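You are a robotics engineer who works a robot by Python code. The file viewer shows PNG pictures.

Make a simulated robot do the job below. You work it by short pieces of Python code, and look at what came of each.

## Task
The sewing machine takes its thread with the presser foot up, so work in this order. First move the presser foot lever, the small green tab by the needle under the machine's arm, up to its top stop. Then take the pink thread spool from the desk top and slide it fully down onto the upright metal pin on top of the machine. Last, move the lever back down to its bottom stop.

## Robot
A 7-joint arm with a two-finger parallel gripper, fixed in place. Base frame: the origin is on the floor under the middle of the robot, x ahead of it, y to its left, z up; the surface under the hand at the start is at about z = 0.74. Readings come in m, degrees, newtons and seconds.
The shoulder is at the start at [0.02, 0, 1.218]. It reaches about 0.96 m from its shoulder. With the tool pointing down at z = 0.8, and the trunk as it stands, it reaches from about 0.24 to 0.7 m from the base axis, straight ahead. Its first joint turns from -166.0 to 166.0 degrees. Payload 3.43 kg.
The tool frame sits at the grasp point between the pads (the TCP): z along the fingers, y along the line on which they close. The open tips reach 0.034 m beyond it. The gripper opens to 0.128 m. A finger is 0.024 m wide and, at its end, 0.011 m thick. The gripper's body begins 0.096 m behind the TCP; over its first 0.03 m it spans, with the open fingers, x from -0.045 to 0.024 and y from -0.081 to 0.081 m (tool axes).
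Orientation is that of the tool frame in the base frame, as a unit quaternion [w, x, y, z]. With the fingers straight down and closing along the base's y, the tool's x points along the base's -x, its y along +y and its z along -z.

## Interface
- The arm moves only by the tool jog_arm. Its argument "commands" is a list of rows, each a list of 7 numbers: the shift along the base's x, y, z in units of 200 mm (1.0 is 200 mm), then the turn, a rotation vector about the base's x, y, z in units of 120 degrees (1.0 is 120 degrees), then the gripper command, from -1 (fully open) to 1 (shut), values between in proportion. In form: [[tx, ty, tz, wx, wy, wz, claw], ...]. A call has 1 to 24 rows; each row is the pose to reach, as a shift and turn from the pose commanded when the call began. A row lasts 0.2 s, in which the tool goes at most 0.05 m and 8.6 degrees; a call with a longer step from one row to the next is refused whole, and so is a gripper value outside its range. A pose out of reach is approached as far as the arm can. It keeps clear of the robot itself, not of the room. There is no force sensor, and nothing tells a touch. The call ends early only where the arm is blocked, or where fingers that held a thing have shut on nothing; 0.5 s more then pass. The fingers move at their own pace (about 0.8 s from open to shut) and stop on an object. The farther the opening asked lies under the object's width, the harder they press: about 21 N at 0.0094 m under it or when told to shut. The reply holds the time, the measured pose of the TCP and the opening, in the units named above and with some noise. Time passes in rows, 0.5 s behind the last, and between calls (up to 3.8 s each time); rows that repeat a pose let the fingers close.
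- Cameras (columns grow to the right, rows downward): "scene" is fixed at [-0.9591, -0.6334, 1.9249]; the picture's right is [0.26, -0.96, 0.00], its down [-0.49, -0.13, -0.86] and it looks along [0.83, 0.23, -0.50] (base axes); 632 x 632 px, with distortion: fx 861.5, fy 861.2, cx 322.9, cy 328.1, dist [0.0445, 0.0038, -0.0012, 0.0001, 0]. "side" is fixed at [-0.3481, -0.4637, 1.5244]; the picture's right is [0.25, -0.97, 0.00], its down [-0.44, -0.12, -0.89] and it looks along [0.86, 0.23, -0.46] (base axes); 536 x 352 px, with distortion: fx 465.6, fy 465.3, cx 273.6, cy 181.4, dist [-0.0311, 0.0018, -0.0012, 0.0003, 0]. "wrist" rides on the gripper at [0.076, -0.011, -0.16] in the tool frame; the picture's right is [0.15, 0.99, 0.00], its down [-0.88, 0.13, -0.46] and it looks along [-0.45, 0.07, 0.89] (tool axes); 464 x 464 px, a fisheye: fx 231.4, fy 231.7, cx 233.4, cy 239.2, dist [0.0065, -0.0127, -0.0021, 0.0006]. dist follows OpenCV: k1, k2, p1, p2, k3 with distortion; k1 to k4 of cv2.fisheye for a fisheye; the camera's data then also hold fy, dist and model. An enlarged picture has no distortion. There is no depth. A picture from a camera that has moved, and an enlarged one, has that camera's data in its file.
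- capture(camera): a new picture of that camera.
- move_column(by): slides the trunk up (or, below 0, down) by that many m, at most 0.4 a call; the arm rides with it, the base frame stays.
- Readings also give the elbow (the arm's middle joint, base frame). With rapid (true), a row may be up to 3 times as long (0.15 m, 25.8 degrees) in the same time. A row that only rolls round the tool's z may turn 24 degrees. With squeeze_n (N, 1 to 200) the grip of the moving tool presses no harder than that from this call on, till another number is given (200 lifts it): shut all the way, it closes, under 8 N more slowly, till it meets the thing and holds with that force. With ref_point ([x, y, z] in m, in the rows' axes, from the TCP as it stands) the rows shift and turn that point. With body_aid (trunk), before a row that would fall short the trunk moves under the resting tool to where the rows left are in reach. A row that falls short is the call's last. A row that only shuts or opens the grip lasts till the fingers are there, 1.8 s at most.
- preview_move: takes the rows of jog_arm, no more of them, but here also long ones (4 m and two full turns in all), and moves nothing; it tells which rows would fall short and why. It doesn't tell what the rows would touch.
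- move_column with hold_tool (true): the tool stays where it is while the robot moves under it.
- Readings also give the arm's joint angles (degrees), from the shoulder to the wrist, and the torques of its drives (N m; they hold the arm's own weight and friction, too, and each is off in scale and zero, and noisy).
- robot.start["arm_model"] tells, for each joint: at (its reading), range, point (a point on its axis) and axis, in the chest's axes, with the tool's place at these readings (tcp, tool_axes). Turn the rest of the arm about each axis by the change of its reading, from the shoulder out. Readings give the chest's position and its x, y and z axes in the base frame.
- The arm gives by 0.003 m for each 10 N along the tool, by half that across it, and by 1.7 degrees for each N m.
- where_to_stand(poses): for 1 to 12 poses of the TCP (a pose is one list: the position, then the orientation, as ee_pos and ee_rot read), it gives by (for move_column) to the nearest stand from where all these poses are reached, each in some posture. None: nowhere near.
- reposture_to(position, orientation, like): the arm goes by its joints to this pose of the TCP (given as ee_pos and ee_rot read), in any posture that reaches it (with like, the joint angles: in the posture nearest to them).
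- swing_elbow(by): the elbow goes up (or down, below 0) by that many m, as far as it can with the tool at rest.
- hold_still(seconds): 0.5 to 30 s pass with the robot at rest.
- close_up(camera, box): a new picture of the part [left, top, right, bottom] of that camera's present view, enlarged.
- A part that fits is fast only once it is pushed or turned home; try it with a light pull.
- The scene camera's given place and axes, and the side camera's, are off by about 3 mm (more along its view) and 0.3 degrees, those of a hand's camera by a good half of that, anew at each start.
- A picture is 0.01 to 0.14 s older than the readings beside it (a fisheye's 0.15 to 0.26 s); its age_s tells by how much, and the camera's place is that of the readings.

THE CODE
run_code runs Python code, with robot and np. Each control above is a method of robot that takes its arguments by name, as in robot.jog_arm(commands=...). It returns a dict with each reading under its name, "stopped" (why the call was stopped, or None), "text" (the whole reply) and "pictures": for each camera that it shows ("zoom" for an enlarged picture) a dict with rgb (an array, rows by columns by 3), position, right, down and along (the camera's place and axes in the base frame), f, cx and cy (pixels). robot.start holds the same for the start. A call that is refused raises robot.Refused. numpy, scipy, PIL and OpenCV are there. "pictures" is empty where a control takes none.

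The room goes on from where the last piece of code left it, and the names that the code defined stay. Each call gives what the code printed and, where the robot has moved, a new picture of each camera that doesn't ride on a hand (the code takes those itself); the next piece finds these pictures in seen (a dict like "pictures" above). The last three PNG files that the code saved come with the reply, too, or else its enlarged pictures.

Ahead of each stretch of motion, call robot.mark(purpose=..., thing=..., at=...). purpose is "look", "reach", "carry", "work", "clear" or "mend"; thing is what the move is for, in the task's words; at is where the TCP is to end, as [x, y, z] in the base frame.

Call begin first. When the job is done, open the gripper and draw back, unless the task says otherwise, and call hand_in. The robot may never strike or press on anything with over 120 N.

Request:
begin()

```text
The code runs in /workdir/runs/start0.
time: 0.0
ee_pos: [0.4417, -0.2419, 1.2887]
ee_rot: [0.0, -0.001, 1.0, 0.0]
finger_gap: 0.1279
joint angles: [22.4, 16.4, -9.6, 81.8, 2.7, 82.0, -31.9]
joint torques: [-1.7, -14.83, 0.03, -7.2, -0.25, 0.12, -0.16]
elbow: [0.1429, -0.0563, 1.5546]
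trunk travel left (down, up): [-0.282, 0.042]
chest position: [0.0009, -0.0002, 1.2182]
chest axes: [[1.0, 0.0, 0.0], [0.0, 1.0, 0.0], [0.0, 0.0, 1.0]]
at 0 s; pictures: scene, side
```

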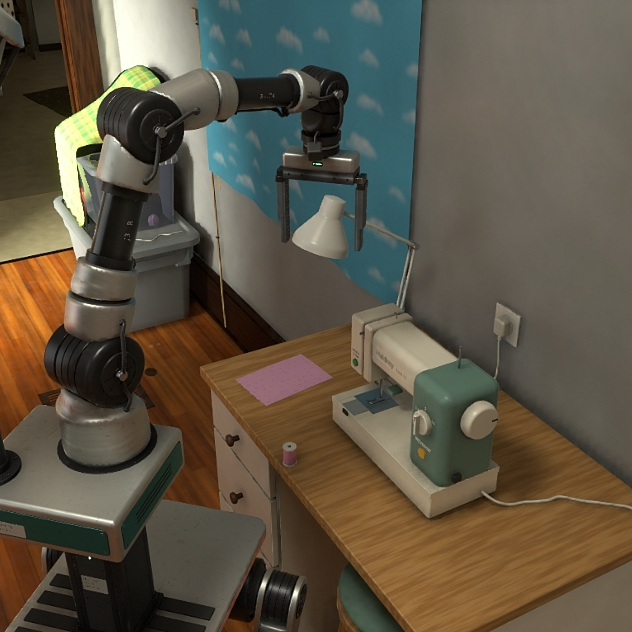

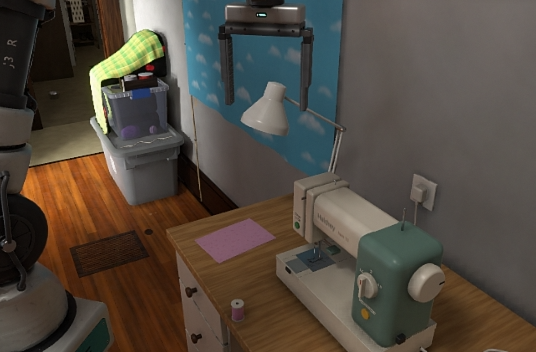

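```python
from PIL import Image
import cv2, json
print(robot.start.keys())
print(robot.start['arm_model'])
for k,v in robot.start['pictures'].items(): print(k,{a:b for a,b in v.items() if a!='rgb'})
def save(p,name,s=1):
    im=Image.fromarray(p['rgb'] if isinstance(p,dict) else p)
    if s!=1: im=im.resize((int(im.width*s),int(im.height*s)),Image.LANCZOS)
    im.save(name)
z1=robot.close_up(camera='scene',box=[325,300,435,430])['pictures']['zoom']
z2=robot.close_up(camera='side',box=[270,190,360,280])['pictures']['zoom']
w=robot.capture(camera='wrist')['pictures']['wrist']
for z in (z1,z2,w): print({a:b for a,b in z.items() if a!='rgb'}, z['rgb'].shape)
save(z1,'a.png');save(z2,'b.png');save(w,'c.png',2)
```

```text
dict_keys(['stopped', 'text', 'time', 'ee_pos', 'ee_rot', 'finger_gap', 'joint angles', 'joint torques', 'elbow', 'trunk travel left (down, up)', 'chest position', 'chest axes', 'pictures', 'arm_model'])
{'at': [22.38, 16.4, -9.56, 81.81, 2.71, 82.02, -31.94], 'range': [[-164.0, 164.0], [-84.0, 118.0], [-147.0, 147.0], [2.0, 147.0], [-164.0, 164.0], [-115.0, 115.0], [-172.0, 172.0]], 'point': [[0.02, 0.0, -0.15], [0.02, 0.0, 0.0], [0.0482, -0.0116, 0.1036], [0.1432, -0.0572, 0.3353], [0.2425, -0.117, 0.3554], [0.4425, -0.2417, 0.3223], [0.4425, -0.2417, 0.2523]], 'axis': [[0.0, 0.0, -1.0], [0.3807, 0.9247, 0.0], [0.2611, -0.1075, 0.9593], [0.5227, 0.8512, -0.0469], [0.8405, -0.5238, -0.1389], [0.5289, 0.8487, 0.0], [-0.0001, 0.0, -1.0]], 'slides': [False, False, False, False, False, False, False], 'tcp': [0.4425, -0.2417, 0.0713], 'tool_axes': [[-1.0, -0.0001, 0.0001], [-0.0001, 1.0, 0.0], [-0.0001, 0.0, -1.0]]}
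scene {'position': array([-0.9591, -0.6334,  1.9249]), 'right': array([ 0.2636, -0.9646,  0.    ]), 'down': array([-0.4863, -0.1329, -0.8636]), 'along': array([ 0.8331,  0.2276, -0.5042]), 'f': 861.5, 'cx': 322.9, 'cy': 328.1, 'fy': 861.2, 'dist': array([ 0.0445,  0.0038, -0.0012,  0.0001,  0.    ]), 'model': 'radial', 'age_s': 0.131}
wrist {'position': array([ 0.3665, -0.254 ,  1.4485]), 'right': array([-1.473e-01,  9.891e-01,  7.000e-04]), 'down': array([0.8806, 0.1308, 0.4553]), 'along': array([ 0.4502,  0.0678, -0.8904]), 'f': 231.4, 'cx': 233.4, 'cy': 239.2, 'fy': 231.7, 'dist': array([ 0.0065, -0.0127, -0.0021,  0.0006]), 'model': 'fisheye', 'age_s': 0.228}
side {'position': array([-0.3481, -0.4637,  1.5244]), 'right': array([ 0.2545, -0.9671,  0.    ]), 'down': array([-0.444 , -0.1168, -0.8884]), 'along': array([ 0.8591,  0.2261, -0.4591]), 'f': 465.6, 'cx': 273.6, 'cy': 181.4, 'fy': 465.3, 'dist': array([-0.0311,  0.0018, -0.0012,  0.0003,  0.    ]), 'model': 'radial', 'age_s': 0.127}
{'position': array([-0.9591, -0.6334,  1.9249]), 'right': array([ 0.2636, -0.9646,  0.    ]), 'down': array([-0.4863, -0.1329, -0.8636]), 'along': array([ 0.8331,  0.2276, -0.5042]), 'f': 4187.2, 'cx': 38.8, 'cy': 136.4, 'age_s': 0.131} (632, 632, 3)
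{'position': array([-0.3481, -0.4637,  1.5244]), 'right': array([ 0.2545, -0.9671,  0.    ]), 'down': array([-0.444 , -0.1168, -0.8884]), 'along': array([ 0.8591,  0.2261, -0.4591]), 'f': 1807.0, 'cx': 106.8, 'cy': -33.4, 'age_s': 0.127} (351, 536, 3)
{'position': array([ 0.3665, -0.254 ,  1.4485]), 'right': array([-1.473e-01,  9.891e-01,  7.000e-04]), 'down': array([0.8806, 0.1308, 0.4553]), 'along': array([ 0.4502,  0.0678, -0.8904]), 'f': 231.4, 'cx': 233.4, 'cy': 239.2, 'fy': 231.7, 'dist': array([ 0.0065, -0.0127, -0.0021,  0.0006]), 'model': 'fisheye', 'age_s': 0.228} (464, 464, 3)
at 0 s; pictures: a.png, b.png, c.png
```

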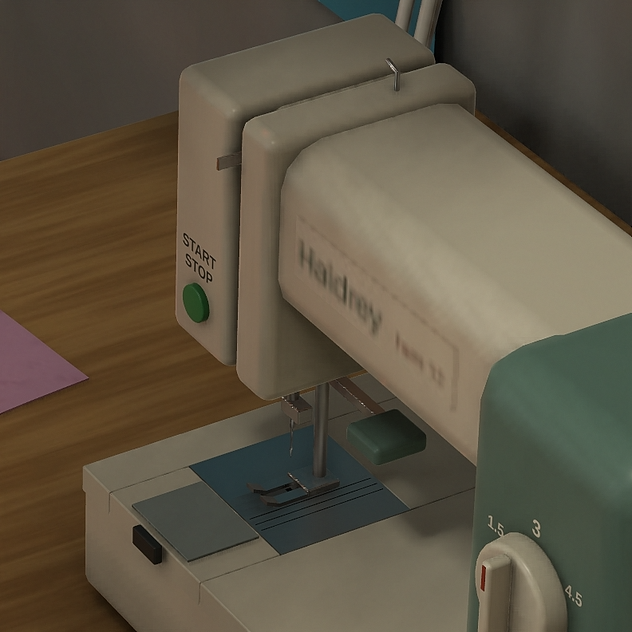

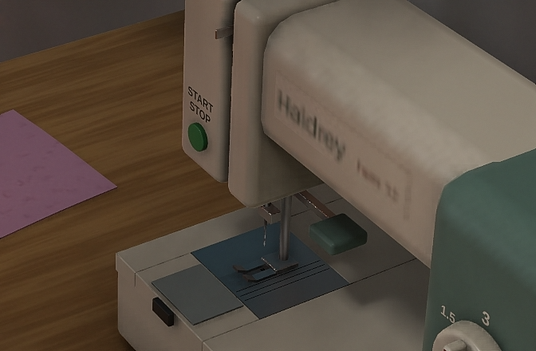

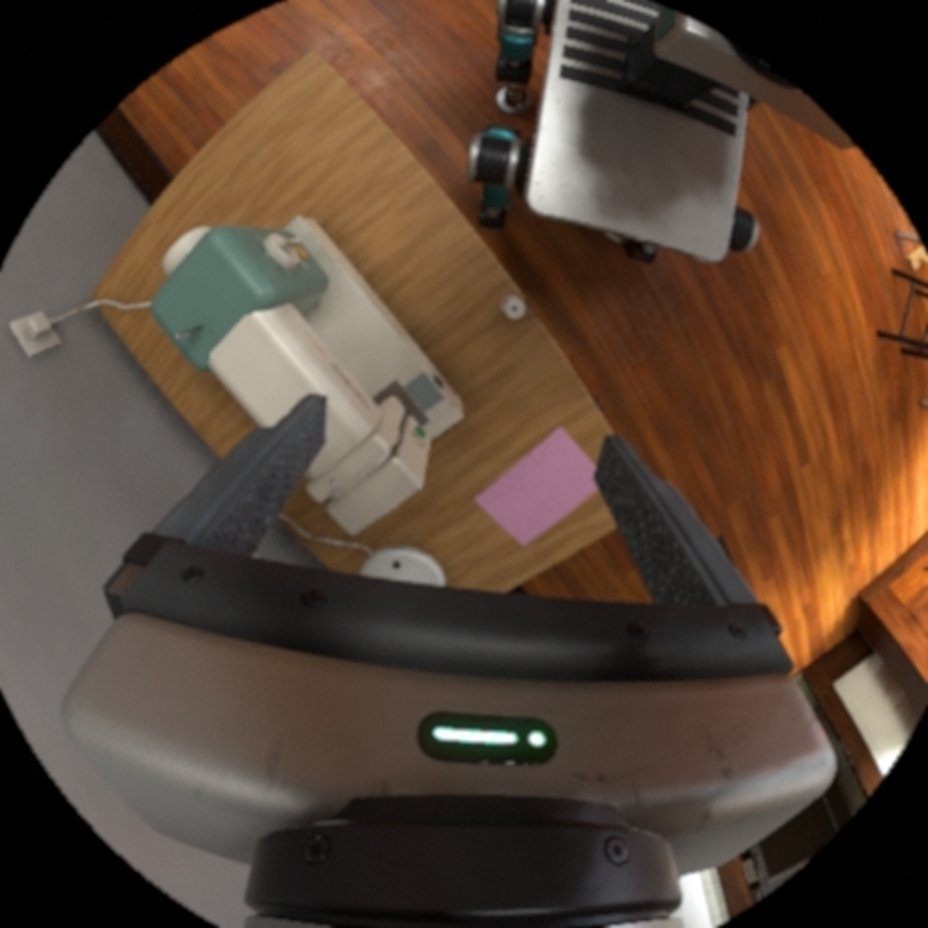

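```python
from scipy.spatial.transform import Rotation as Rot
def ray(p,u,v):
    f=p['f'];fy=p.get('fy',f)
    K=np.array([[f,0,p['cx']],[0,fy,p['cy']],[0,0,1.]])
    pt=np.array([[[u,v]]],float)
    m=p.get('model')
    if m=='fisheye': x,y=cv2.fisheye.undistortPoints(pt,K,np.array(p['dist'],float))[0,0]
    elif m=='radial': x,y=cv2.undistortPoints(pt,K,np.array(p['dist'],float))[0,0]
    else: x,y=(u-p['cx'])/f,(v-p['cy'])/fy
    d=np.array(p['right'])*x+np.array(p['down'])*y+np.array(p['along'])
    return np.array(p['position']),d/np.linalg.norm(d)
def proj(p,X):
    X=np.atleast_2d(np.array(X,float))-p['position']
    C=np.stack([X@p['right'],X@p['down'],X@p['along']],1)
    f=p['f'];fy=p.get('fy',f)
    K=np.array([[f,0,p['cx']],[0,fy,p['cy']],[0,0,1.]])
    m=p.get('model')
    if m=='fisheye': return cv2.fisheye.projectPoints(C[None],np.zeros(3),np.zeros(3),K,np.array(p['dist'],float))[0][0]
    d=np.array(p['dist'],float) if m=='radial' else np.zeros(5)
    return cv2.projectPoints(C,np.zeros(3),np.zeros(3),K,d)[0][:,0]
def tri(*obs):
    A=np.zeros((3,3));b=np.zeros(3);rs=[]
    for p,u,v in obs:
        o,d=ray(p,u,v);M=np.eye(3)-np.outer(d,d);A+=M;b+=M@o;rs.append((o,M))
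    X=np.linalg.solve(A,b)
    return X,[round(float(np.linalg.norm(M@(X-o))),4) for o,M in rs]
def onz(p,u,v,z):
    o,d=ray(p,u,v);return o+d*(z-o[2])/d[2]
np.set_printoptions(precision=4,suppress=True)
def zoom(cam,box): return robot.close_up(camera=cam,box=[int(b) for b in box])['pictures']['zoom']
w0=w
zw1=zoom('wrist',[60,90,250,280])
zs1=zoom('scene',[300,295,530,525])
zd1=zoom('side',[200,165,475,352])
save(zw1,'a.png',2);save(zs1,'b.png',1.5);save(zd1,'c.png',2)
print(zw1['rgb'].shape,zd1['rgb'].shape)
```

```text
(464, 464, 3) (351, 536, 3)
at 0 s; pictures: a.png, b.png, c.png
```

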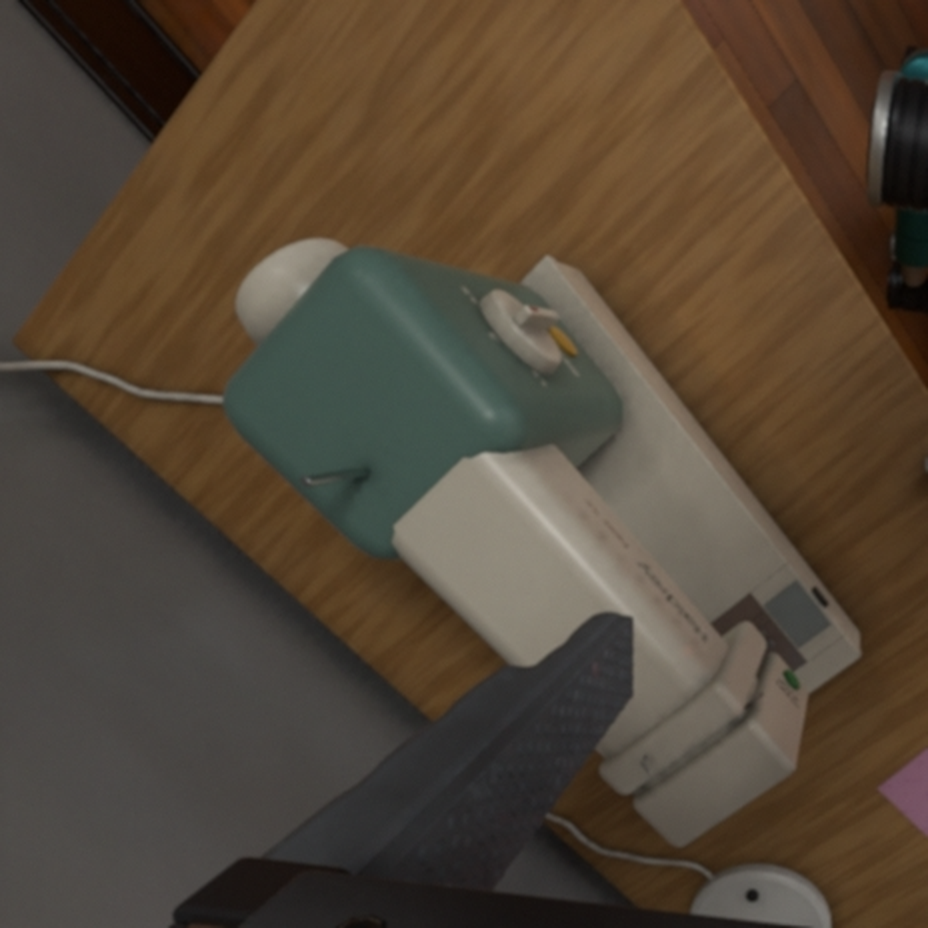

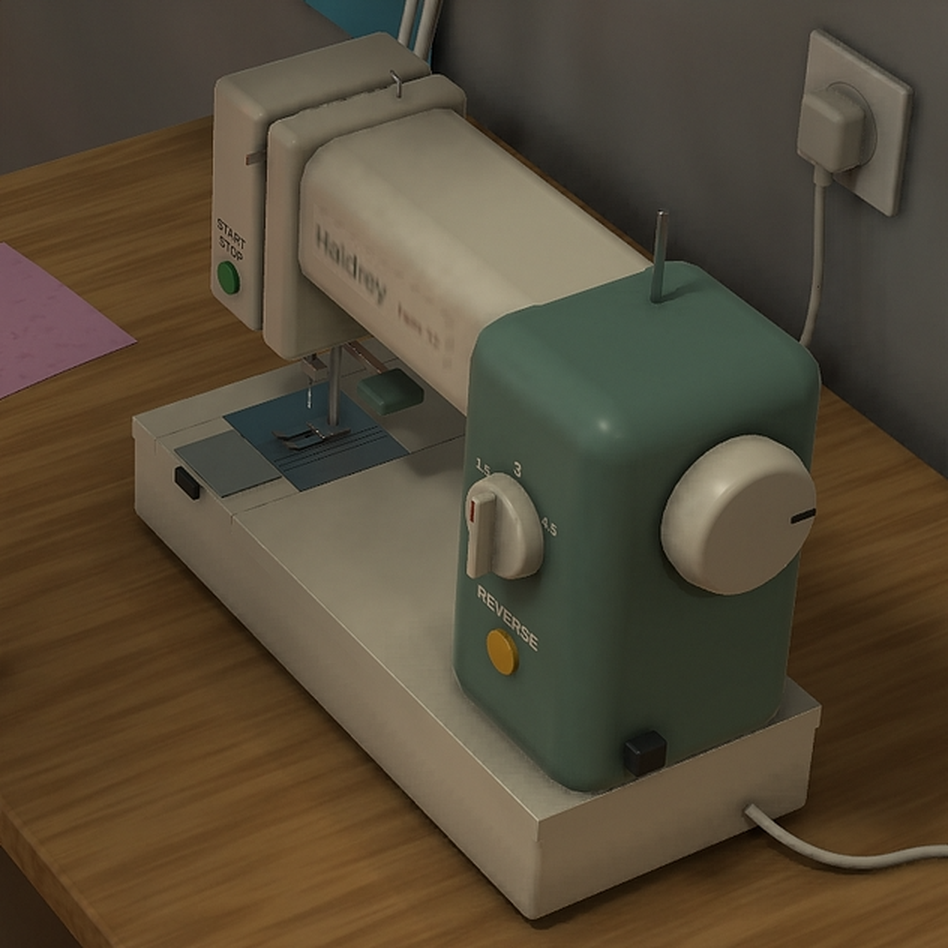

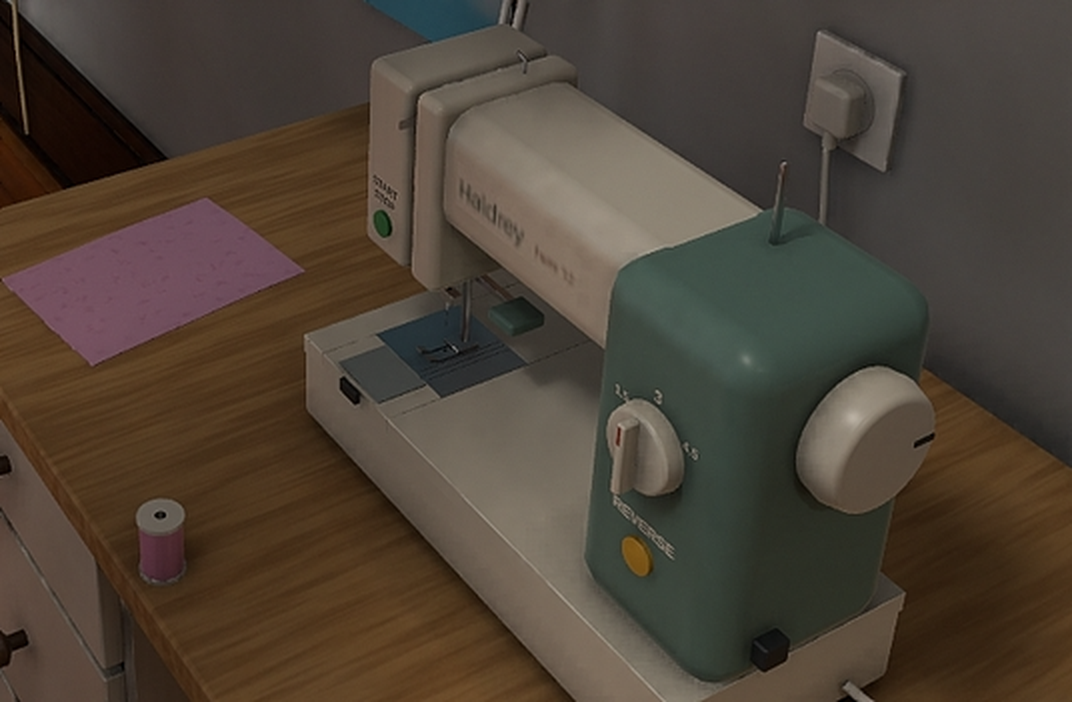

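```python
def S(p,u,v,s): return (p,(u+.5)/s-.5,(v+.5)/s-.5)
pts={
'pin_top':[S(zw1,307,482,2),S(zs1,663,212,1.5),S(zd1,784,162,2)],
'pin_base':[S(zw1,365,473,2),S(zs1,656.5,299,1.5),S(zd1,775.5,241,2)],
'bed_FR':[S(zw1,549,256,2),S(zs1,539,822,1.5)],
'bed_FL':[S(zw1,860,655,2),S(zs1,133,417,1.5),S(zd1,304,335,2)],
'start':[S(zw1,793,680,2),S(zs1,227,278,1.5),S(zd1,381,224,2)],
'rev':[S(zw1,566,341,2),S(zs1,501,652,1.5),S(zd1,635,556,2)],
'cloth':[S(zw1,879,790,2),S(zs1,137,342,1.5),S(zd1,304,270,2)],
'blk':[S(zw1,821,597,2),S(zs1,187,478,1.5),S(zd1,349,386,2)],
}
P={}
for k,o in pts.items():
    P[k],e=tri(*o);print(k,P[k],e)
zw2=zoom('wrist',[215,115,295,195])
zs2=zoom('scene',[240,405,345,510])
zd2=zoom('side',[195,280,285,340])
save(zw2,'a.png',2);save(zs2,'b.png',1.5);save(zd2,'c.png',2)
```

```text
pin_top [ 0.4522 -0.5142  1.0718] [0.0014, 0.0038, 0.0031]
pin_base [ 0.4535 -0.5154  1.0234] [0.0013, 0.0033, 0.0025]
bed_FR [ 0.3252 -0.4949  0.8075] [0.0032, 0.0032]
bed_FL [ 0.5895 -0.2268  0.8129] [0.0008, 0.0048, 0.0041]
start [ 0.5809 -0.2797  0.917 ] [0.0013, 0.0048, 0.0035]
rev [ 0.3769 -0.4636  0.8628] [0.0019, 0.0043, 0.0027]
cloth [ 0.766  -0.1816  0.7417] [0.0018, 0.0063, 0.0045]
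blk [ 0.5424 -0.2687  0.8128] [0.0017, 0.005, 0.0034]
at 0 s; pictures: a.png, b.png, c.png
```

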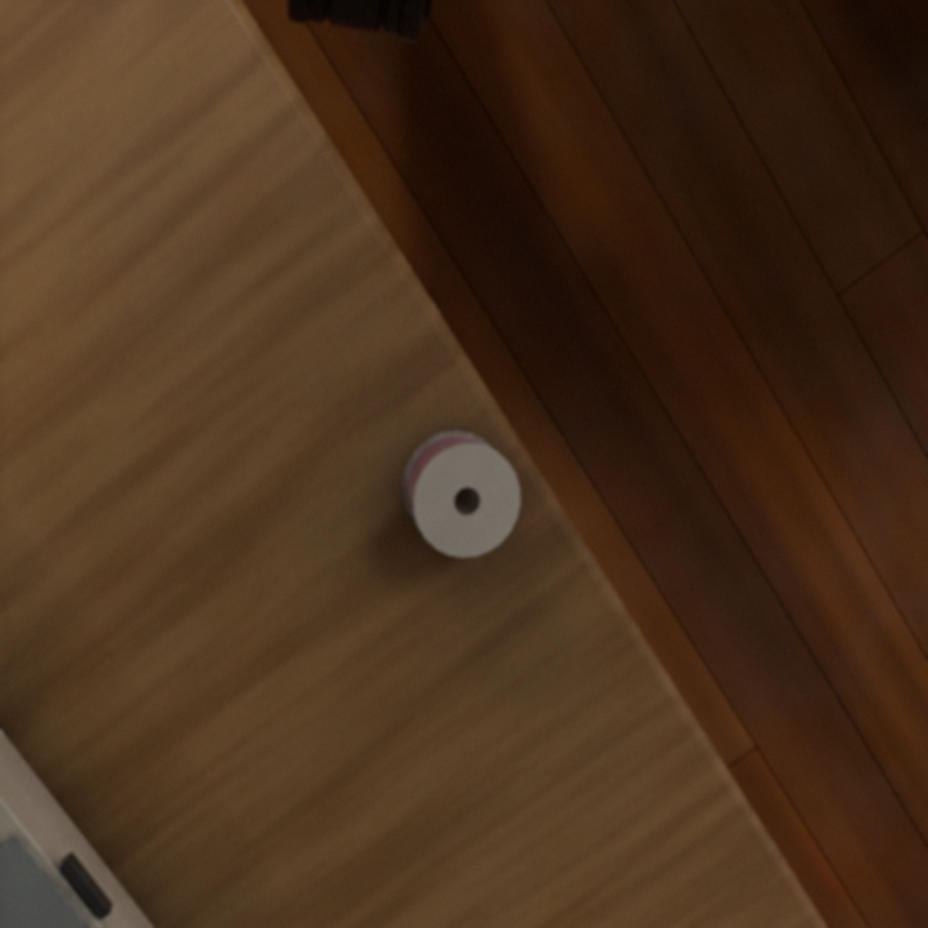

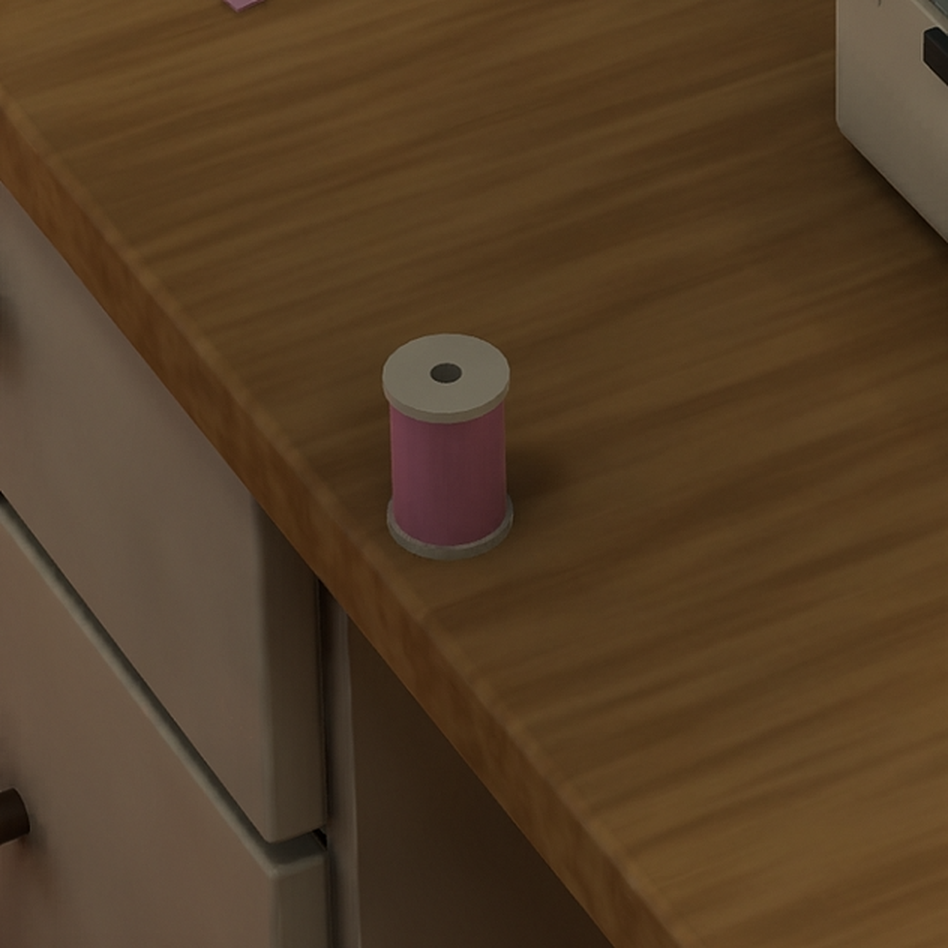

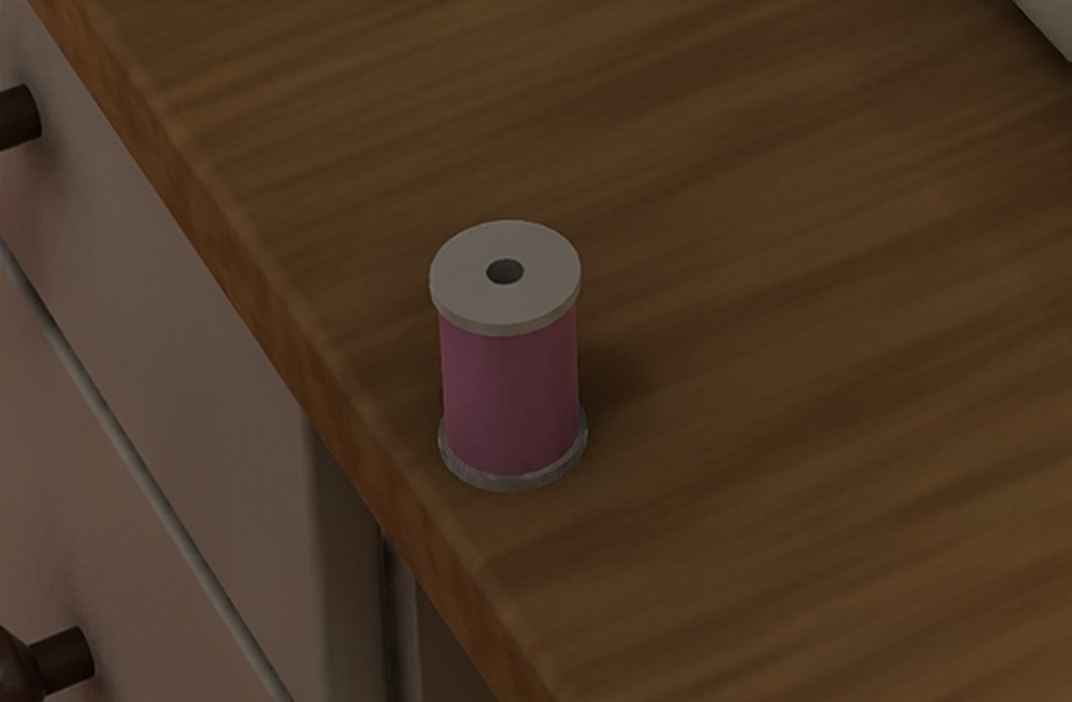

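```python
pts['spool_top']=[S(zw2,467,501,2),S(zs2,446,373,1.5),S(zd2,505,271,2)]
print(tri(*pts['spool_top']))
zs3=zoom('scene',[345,360,415,430])
zd3=zoom('side',[285,230,355,276])
def bright(p,g=0.7):
    a=(p['rgb'] if isinstance(p,dict) else p).astype(float)/255
    return (np.clip(a**g*1.1,0,1)*255).astype(np.uint8)
save(bright(zs3),'a.png',1.5);save(bright(zd3),'b.png',2)
zw3=zoom('wrist',[170,160,250,240]);save(bright(zw3),'c.png',2)
```

```text
(array([ 0.4258, -0.1768,  0.7837]), [0.0008, 0.0042, 0.0034])
at 0 s; pictures: a.png, b.png, c.png
```

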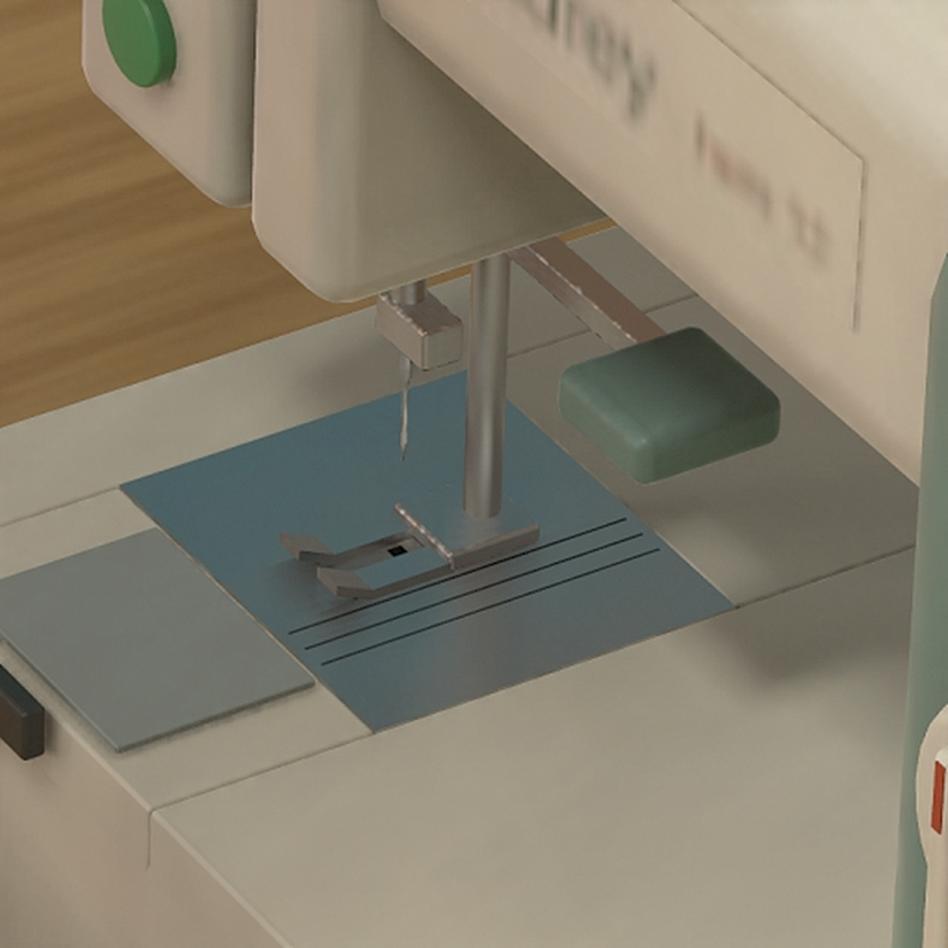

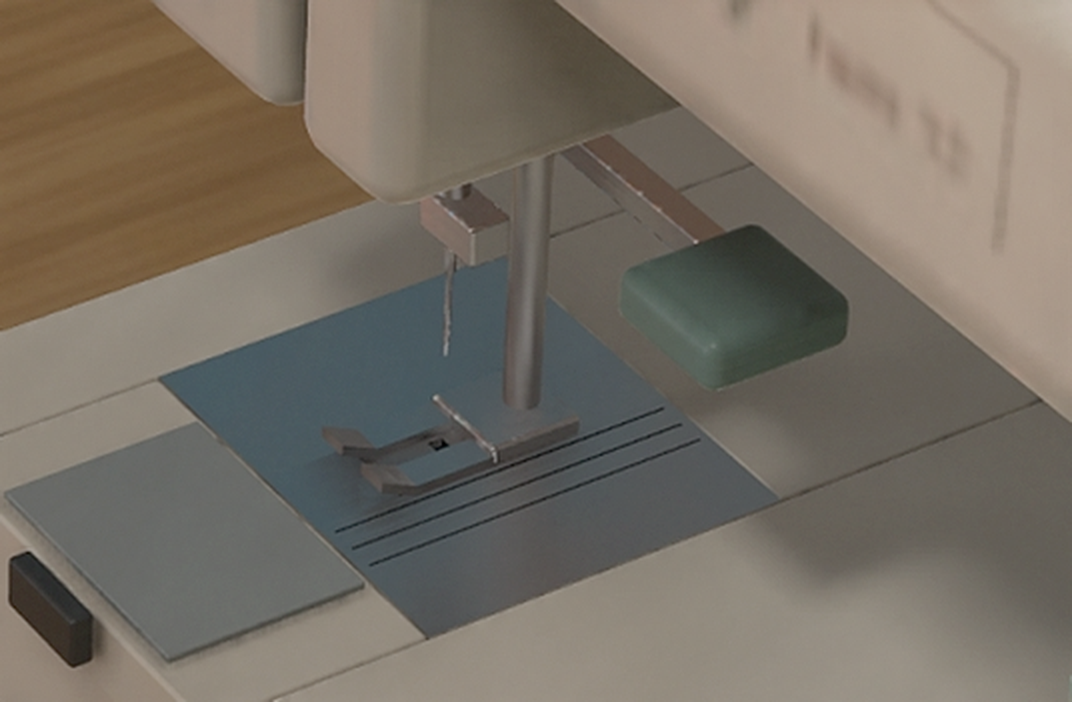

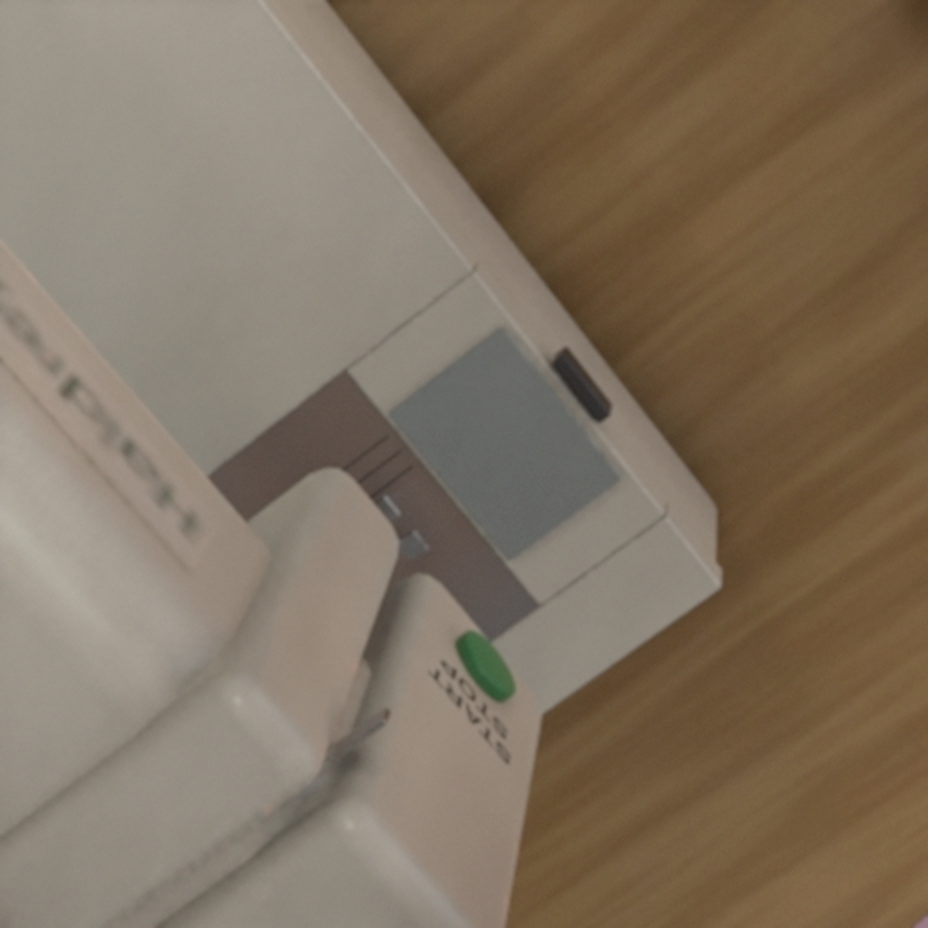

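```python
from scipy.optimize import least_squares
def camof(p):
    if np.linalg.norm(p['position']-np.array([-0.9591,-0.6334,1.9249]))<.01: return 0
    if np.linalg.norm(p['position']-np.array([-0.3481,-0.4637,1.5244]))<.01: return 1
    return 2
CE=np.zeros((3,6))
def corr(p,ce=None):
    ce=CE if ce is None else ce
    e=ce[camof(p)]
    R=np.stack([p['right'],p['down'],p['along']],1)
    R2=R@Rot.from_rotvec(e[3:]).as_matrix()
    q=dict(p);q['position']=p['position']+R@e[:3];q['right'],q['down'],q['along']=R2.T
    return q
def bundle(pts,verbose=True,extra=None):
    global CE
    names=list(pts);X0=np.array([tri(*pts[k])[0] for k in names])
    ob=[]
    for i,k in enumerate(names):
        for p,u,v in pts[k]:
            o,d=ray(p,u,v);R=np.stack([p['right'],p['down'],p['along']],1)
            ob.append((i,camof(p),o,R,np.linalg.solve(R,d)))
    I=np.array([o[0] for o in ob]);C=np.array([o[1] for o in ob]);O=np.array([o[2] for o in ob]);RR=np.array([o[3] for o in ob]);D=np.array([o[4] for o in ob])
    sg=np.array([[.002,.002,.004]+[np.radians(.2)]*3]*2+[[.0012,.0012,.002]+[np.radians(.12)]*3])
    def res(x,full=False):
        ce=x[:18].reshape(3,6);X=x[18:].reshape(-1,3)
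        o=O+np.einsum('nij,nj->ni',RR,ce[C,:3]);d=np.einsum('nij,nj->ni',RR,Rot.from_rotvec(ce[C,3:]).apply(D))
        d/=np.linalg.norm(d,axis=1)[:,None]
        r=X[I]-o;r=r-d*(r*d).sum(1)[:,None]
        if full: return r
        out=[(r/0.0005).ravel(),(ce/sg).ravel()]
        if extra: out.append(np.array(extra(dict(zip(names,X)))))
        return np.concatenate(out)
    s=least_squares(res,np.r_[np.zeros(18),X0.ravel()],loss='soft_l1',f_scale=2,x_scale=0.001)
    CE=s.x[:18].reshape(3,6);X=s.x[18:].reshape(-1,3);r=np.linalg.norm(res(s.x,True),axis=1)
    cov=np.linalg.inv(s.jac.T@s.jac);sd=np.sqrt(np.diag(cov))[18:].reshape(-1,3)
    if verbose:
        print('cam err mm/deg',np.c_[CE[:,:3]*1000,np.degrees(CE[:,3:])].round(2))
        for i,k in enumerate(names): print(k,X[i],'sd',(sd[i]*1000).round(1),'res',(r[I==i]*1000).round(1))
    return dict(zip(names,X))
pts.pop('blk')
pts['bed_FL'][0]=S(zw3,722,585,2)
pts['start']=[S(zw3,488,666,2),S(zs3,132,32,1.5),S(z2,196,137,1)]
pts.update({
'pl_FR':[S(zw3,348,371,2),S(zs3,374,733,1.5),S(zd3,427,638,2)],
'pl_FL':[S(zw3,540,604,2),S(zs3,120,486,1.5),S(zd3,159,377,2)],
'pl_BR':[S(zs3,735,607,1.5),S(zd3,779,499,2)],
'cov_FR':[S(zw3,501,327,2),S(zs3,117,749,1.5),S(zd3,168,657,2)],
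'cov_BR':[S(zw3,390,413,2),S(zs3,314,682,1.5),S(zd3,363,584,2)],
'cov_BL':[S(zw3,510,561,2),S(zs3,143,532,1.5),S(zd3,195,423,2)],
'seam':[S(zw3,473,270,2),S(zs3,153,810,1.5)],
'l1f':[S(zw3,413,466,2),S(zs3,289,633,1.5),S(zd3,335,531,2)],
'l3f':[S(zw3,389,436,2),S(zs3,322,664,1.5),S(zd3,369,565,2)],
'l1b':[S(zs3,626,519,1.5),S(zd3,663,408,2)],
'l3b':[S(zs3,659,549,1.5),S(zd3,700,439,2)],
'hole':[S(zs3,398,550,1.5),S(zd3,439,444,2)],
'ndl':[S(zs3,403,461,1.5),S(zd3,446,356,2)],
'tab_FRt':[S(zs3,643,443,1.5),S(zd3,709,348,2)],
'tab_FRb':[S(zs3,645,484,1.5),S(zd3,714,390,2)],
'tab_BLt':[S(zs3,694,327,1.5),S(zd3,752,224,2)],
'rod_f':[S(zs3,637,343,1.5),S(zd3,697,243,2)],
'rod_b':[S(zs3,667,334,1.5),S(zd3,726,232,2)],
'head_FRb':[S(zs3,340,303,1.5),S(zd3,398,203,2)],
})
def extra(X):
    zs=np.array([X[k][2] for k in ['pl_FR','pl_FL','pl_BR','seam','l1f','l3f','l1b','l3b','hole','bed_FL','bed_FR']])
    return list((zs-zs.mean())/0.0005)+list((X['pin_top']-X['pin_base'])[:2]/0.0005)
P=bundle(pts,extra=extra)
L=P['bed_FL']-P['bed_FR'];L[2]=0;print(np.linalg.norm(L),np.degrees(np.arctan2(L[1],L[0])));L/=np.linalg.norm(L)
B=np.array([L[1],-L[0],0]);Z=np.array([0,0,1.])
O_=P['hole'].copy();O_[2]=0
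def M(X): X=np.array(X)-O_;return np.array([X@B,X@L,X[2]])
def W(b,l,z): return O_+B*b+L*l+Z*z
for k in P: print(k,M(P[k]))
```

```text
cam err mm/deg [[ 0.52 -0.79 -0.87 -0.11 -0.16  0.04]
 [ 0.52  0.25  1.84 -0.15  0.15  0.08]
 [ 0.35 -0.25  0.04 -0.01 -0.11  0.01]]
pin_top [ 0.4515 -0.5146  1.0697] sd [1.8 1.7 2.3] res [0.4 0.5 0.7]
pin_base [ 0.4518 -0.5152  1.022 ] sd [1.8 1.7 2.4] res [0.8 0.5 0.4]
bed_FR [ 0.3236 -0.4934  0.8069] sd [1.9 1.8 3.1] res [0.6 0.7]
bed_FL [ 0.5918 -0.2256  0.8074] sd [2.5 1.8 3.2] res [0.1 0.4 0.2]
start [ 0.5813 -0.2796  0.9134] sd [2.4 1.7 3. ] res [0.3 0.3 0.2]
rev [ 0.3759 -0.4636  0.8606] sd [1.9 1.7 2.8] res [0.3 0.3 0.1]
cloth [ 0.769  -0.1807  0.7355] sd [3.7 2.2 4.2] res [0.2 1.1 0.7]
spool_top [ 0.4261 -0.1762  0.7797] sd [2.1 1.8 3.2] res [0.2 0.2 0.1]
pl_FR [ 0.5486 -0.3293  0.8072] sd [2.4 1.8 3.2] res [0.3 0.1 0.2]
pl_FL [ 0.6046 -0.2733  0.8076] sd [2.6 1.8 3.2] res [0.4 0.3 0.3]
pl_BR [ 0.5983 -0.3791  0.8074] sd [2.6 1.8 3.2] res [0. 0.]
cov_FR [ 0.5311 -0.2909  0.8091] sd [2.3 1.8 3.2] res [0.2 0.2 0. ]
cov_BR [ 0.5577 -0.3173  0.8087] sd [2.4 1.8 3.3] res [0.1 0.1 0.1]
cov_BL [ 0.593  -0.2818  0.8082] sd [2.6 1.8 3.4] res [0.6 1.5 0.4]
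seam [ 0.5183 -0.2997  0.8075] sd [2.3 1.8 3.2] res [0.1 0.2]
l1f [ 0.5713 -0.3101  0.8075] sd [2.4 1.8 3.2] res [0.1 0.2 0.1]
l3f [ 0.5642 -0.3171  0.8075] sd [2.4 1.8 3.2] res [0.1 0.2 0.1]
l1b [ 0.6182 -0.3569  0.8074] sd [2.7 1.8 3.2] res [0.1 0.1]
l3b [ 0.6112 -0.364   0.8074] sd [2.7 1.8 3.2] res [0.2 0.2]
hole [ 0.5992 -0.3223  0.8074] sd [2.6 1.8 3.2] res [0.2 0.2]
ndl [ 0.5916 -0.324   0.8309] sd [12.6  2.8  9.5] res [0.1 0.1]
tab_FRt [ 0.5491 -0.3711  0.8713] sd [9.9 2.2 7.5] res [0.1 0.1]
tab_FRb [ 0.5421 -0.373   0.8686] sd [9.6 2.2 7.4] res [0. 0.]
tab_BLt [ 0.5785 -0.3734  0.8748] sd [10.2  2.2  7.5] res [0.1 0.1]
rod_f [ 0.5675 -0.3661  0.8775] sd [10.5  2.3  7.7] res [0.1 0.1]
rod_b [ 0.5736 -0.3699  0.876 ] sd [10.4  2.2  7.6] res [0.1 0.1]
head_FRb [ 0.5473 -0.3219  0.8907] sd [14.2  3.1 10.2] res [0.1 0.1]
0.37902913723896353 44.95461320100117
pin_top [ 0.0318 -0.2404  1.0697]
pin_base [ 0.0324 -0.2406  1.022 ]
bed_FR [-0.0736 -0.3159  0.8069]
bed_FL [-0.0736  0.0631  0.8074]
start [-0.0428  0.0175  0.9134]
rev [-0.0578 -0.2579  0.8606]
cloth [0.0198 0.2202 0.7355]
spool_top [-0.2257 -0.0193  0.7797]
pl_FR [-0.0307 -0.0408  0.8072]
pl_FL [-0.0308  0.0384  0.8076]
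pl_BR [ 0.0396 -0.0408  0.8074]
cov_FR [-0.0703 -0.0261  0.8091]
cov_BR [-0.0329 -0.0259  0.8087]
cov_BL [-0.0331  0.0242  0.8082]
seam [-0.0731 -0.0413  0.8075]
l1f [-0.0283 -0.0111  0.8075]
l3f [-0.0283 -0.0211  0.8075]
l1b [ 0.0379 -0.011   0.8074]
l3b [ 0.038  -0.021   0.8074]
hole [0.     0.     0.8074]
ndl [-0.0042 -0.0066  0.8309]
tab_FRt [-0.0008 -0.0699  0.8713]
tab_FRb [-0.0045 -0.0762  0.8686]
tab_BLt [ 0.0216 -0.0507  0.8748]
rod_f [ 0.0087 -0.0534  0.8775]
rod_b [ 0.0156 -0.0517  0.876 ]
head_FRb [-0.0369 -0.0364  0.8907]
at 0 s; pictures: none, as the robot has not moved
```

```python
def rayM(p,u,v):
    o,d=ray(corr(p),u,v);return M(o),np.array([d@B,d@L,d[2]])
def onM(ob,ax,val):
    o,d=rayM(*ob);return o+d*(val-o[ax])/d[ax]
def lineL(o1,o2):
    a,d=rayM(*o1);b,e=rayM(*o2)
    t=np.linalg.solve(np.array([[d[0],-e[0]],[d[2],-e[2]]]),(b-a)[[0,2]]);return a+d*t[0],b+e*t[1]
print('arm lower edge',lineL(S(zs3,650,255,1.5),S(zw3,130,392,2)))
print('label lower', lineL(S(zs3,856,332,1.5),S(zw3,130,392,2)))
print('head bottom', onM(S(zs3,300,280,1.5),0,-0.038), onM(S(zs3,480,262,1.5),1,-0.028))
print('arm/head junction',onM(S(zs3,381,15,1.5),0,-0.028))
print('column left', onM(S(zs1,456,680,1.5),2,0.812), onM(S(zw1,600,450,2),2,0.812))
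print('dial',tri(*[(corr(p),u,v) for p,u,v in [S(zw1,536,309,2),S(zs1,472,511,1.5)]]),M(tri(*[(corr(p),u,v) for p,u,v in [S(zw1,536,309,2),S(zs1,472,511,1.5)]])[0]))
zg=zoom('side',[200,0,340,120]);save(bright(zg),'a.png',2)
zg2=zoom('scene',[235,60,435,260]);save(bright(zg2),'b.png',1.5)
```

```text
arm lower edge (array([-0.0304, -0.1116,  0.9413]), array([-0.0304, -0.0796,  0.9413]))
label lower (array([-0.0411, -0.1797,  0.9709]), array([-0.0411, -0.0817,  0.9709]))
head bottom [-0.038  -0.0262  0.8894] [-0.0049 -0.028   0.8829]
arm/head junction [-0.028  -0.0319  0.9395]
column left [-0.0517 -0.2164  0.812 ] [-0.0105 -0.2007  0.812 ]
dial (array([ 0.3605, -0.4478,  0.9512]), [0.0002, 0.0002]) [-0.0798 -0.2576  0.9512]
at 0 s; pictures: a.png, b.png
```

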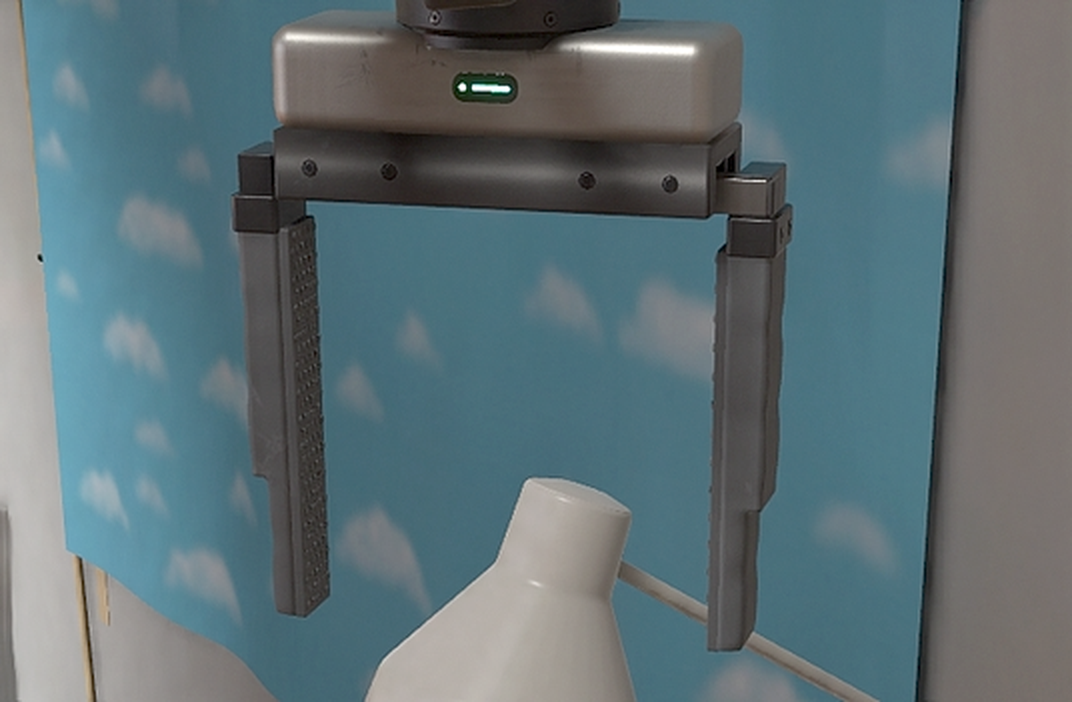

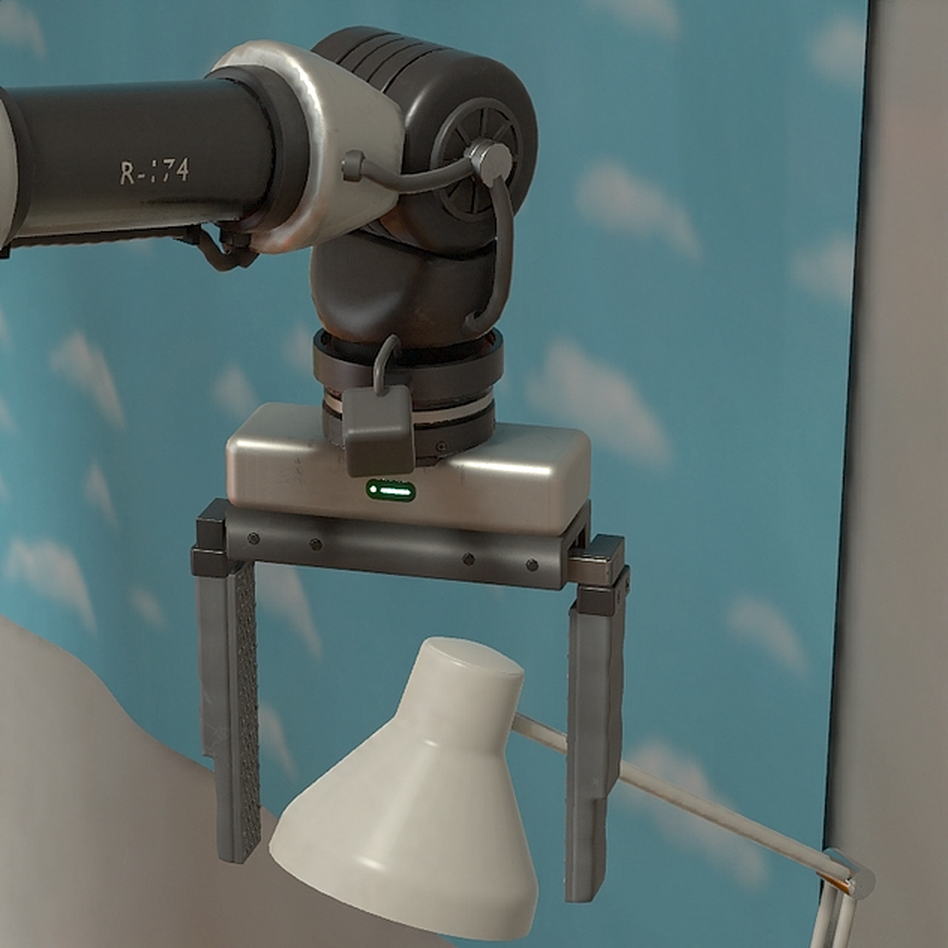

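```python
def tric(*obs): return tri(*[(corr(p),u,v) for p,u,v in obs])
lamp=tric(S(zg2,472,657,1.5),S(zg,577,497,2));print('lamp',lamp,M(lamp[0]))
a=onM(S(zs3,531,245,1.5),0,0.0125);b=onM(S(zs3,637,343,1.5),0,0.0125);print(a,b,np.degrees(np.arctan2(a[2]-b[2],a[1]-b[1])))
def q2R(q): return Rot.from_quat([q[1],q[2],q[3],q[0]])
def R2q(R): q=R.as_quat();return [q[3],q[0],q[1],q[2]]
def Rlev(pitch,roll=0):
    a=np.radians(pitch);z=B*np.cos(a)-Z*np.sin(a);x=-L
    return Rot.from_matrix(np.stack([x,np.cross(z,x),z],1))*Rot.from_euler('z',roll,degrees=True)
cmd={'p':np.array([0.4422,-0.2418,1.2891]),'R':q2R([0,0,1,0]),'g':0.128}
def claw(g): return float(np.clip(1-2*g/0.128,-1,1))
def rows_of(poses):
    return [[*map(float,(p-cmd['p'])/0.2),*map(float,np.degrees((R*cmd['R'].inv()).as_rotvec())/120),claw(g)] for p,R,g in poses]
def ease(n):
    t=np.arange(1,n+1)/n;return 0.25*t+0.75*(3*t*t-2*t**3)
def line(p,R,g,n,frm=None):
    p0,R0,g0=frm or (cmd['p'],cmd['R'],cmd['g'])
    rv=(R*R0.inv()).as_rotvec()
    return [(p0+(p-p0)*s,Rot.from_rotvec(rv*s)*R0,g0+(g-g0)*s) for s in ease(n)]
def steps(poses):
    ps=[(cmd['p'],cmd['R'],0)]+poses
    return max(np.linalg.norm(b[0]-a[0]) for a,b in zip(ps,ps[1:])),max(np.degrees((b[1]*a[1].inv()).magnitude()) for a,b in zip(ps,ps[1:]))
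log=[]
def go(poses,**kw):
    r=robot.jog_arm(commands=rows_of(poses),**kw)
    cmd['p'],cmd['R'],cmd['g']=poses[-1]
    log.append((dict(cmd),r))
    print('stopped',r['stopped'],'M',M(r['ee_pos']),'err mm',((np.array(r['ee_pos'])-cmd['p'])*1000).round(1),'deg',np.degrees((q2R(r['ee_rot'])*cmd['R'].inv()).as_rotvec()).round(2),'gap',r['finger_gap'])
    print(' q',r['joint angles'],'tau',r['joint torques'],'chest',r['chest position'])
    return r
p1=W(-0.095,-0.062,0.882);R1=Rlev(10)
tr=line(p1,R1,0.03,17);print(steps(tr))
print(robot.preview_move(commands=rows_of(tr+[(W(-0.01,-0.062,0.865),R1,0.03),(W(-0.01,-0.062,0.91),R1,0.03)]))['text'])
Rd=Rlev(90)
print(robot.preview_move(commands=rows_of([(p1,R1,.03),(P['spool_top']+Z*0.08,Rd,.06),(P['spool_top'],Rd,.06),(P['spool_top']+Z*.33,Rd,.06),(P['pin_top']+Z*.09,Rd,.06),(P['pin_top'],Rd,.06)]))['text'])
print(robot.where_to_stand(poses=[[*p1,*R2q(R1)],[*P['spool_top'],*R2q(Rd)],[*(P['pin_top']+Z*.09),*R2q(Rd)]])['text'])
```

```text
lamp (array([ 0.8463, -0.163 ,  1.1767]), [0.0, 0.0]) [0.0619 0.2874 1.1767]
[ 0.0125 -0.0169  0.874 ] [ 0.0125 -0.048   0.8732] 1.503442910674104
(np.float64(0.033424682238900584), np.float64(7.262819780418672))
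every row is in reach
every row is in reach
by: None
at 0 s; pictures: scene, side
```

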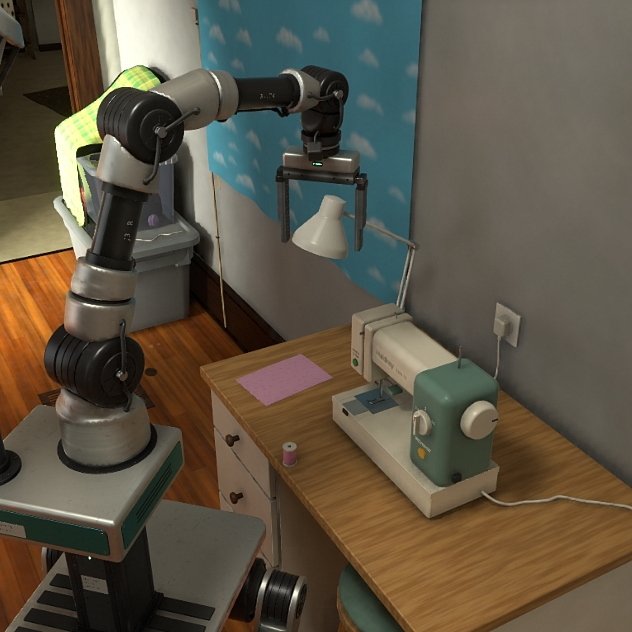

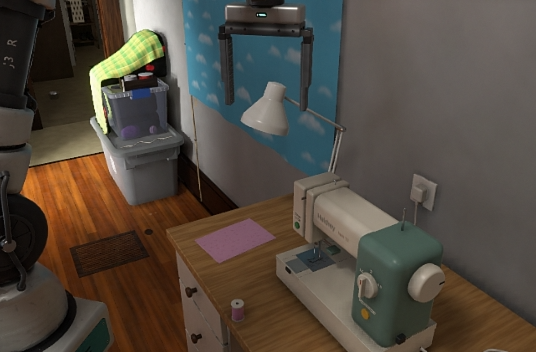

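```python
robot.mark(purpose='reach',thing='presser foot lever',at=[float(v) for v in W(-0.01,-0.062,0.872)])
p1=W(-0.095,-0.062,0.885)
r=go(line(p1,R1,0.03,17))
w1=robot.capture(camera='wrist')['pictures']['wrist']
save(bright(w1),'a.png',2)
c=proj(w1,W(0.015,-0.05,0.87))[0];print(c)
zw4=zoom('wrist',[c[0]-80,c[1]-80,c[0]+80,c[1]+80]);save(bright(zw4),'b.png',2)
```

```text
stopped None M [-0.094  -0.0626  0.8861] err mm [ 0.3 -1.2  1.1] deg [ 0.15 -0.12  0.04] gap 0.0298
 q [1.8, 78.1, -18.5, 117.4, -146.9, 81.2, 113.7] tau [-1.43, -17.86, -5.12, -0.98, 0.37, 1.49, -0.16] chest [0.001, -0.0002, 1.2183]
[229.1618 203.0265]
at 4 s; pictures: scene, side, a.png, b.png
```

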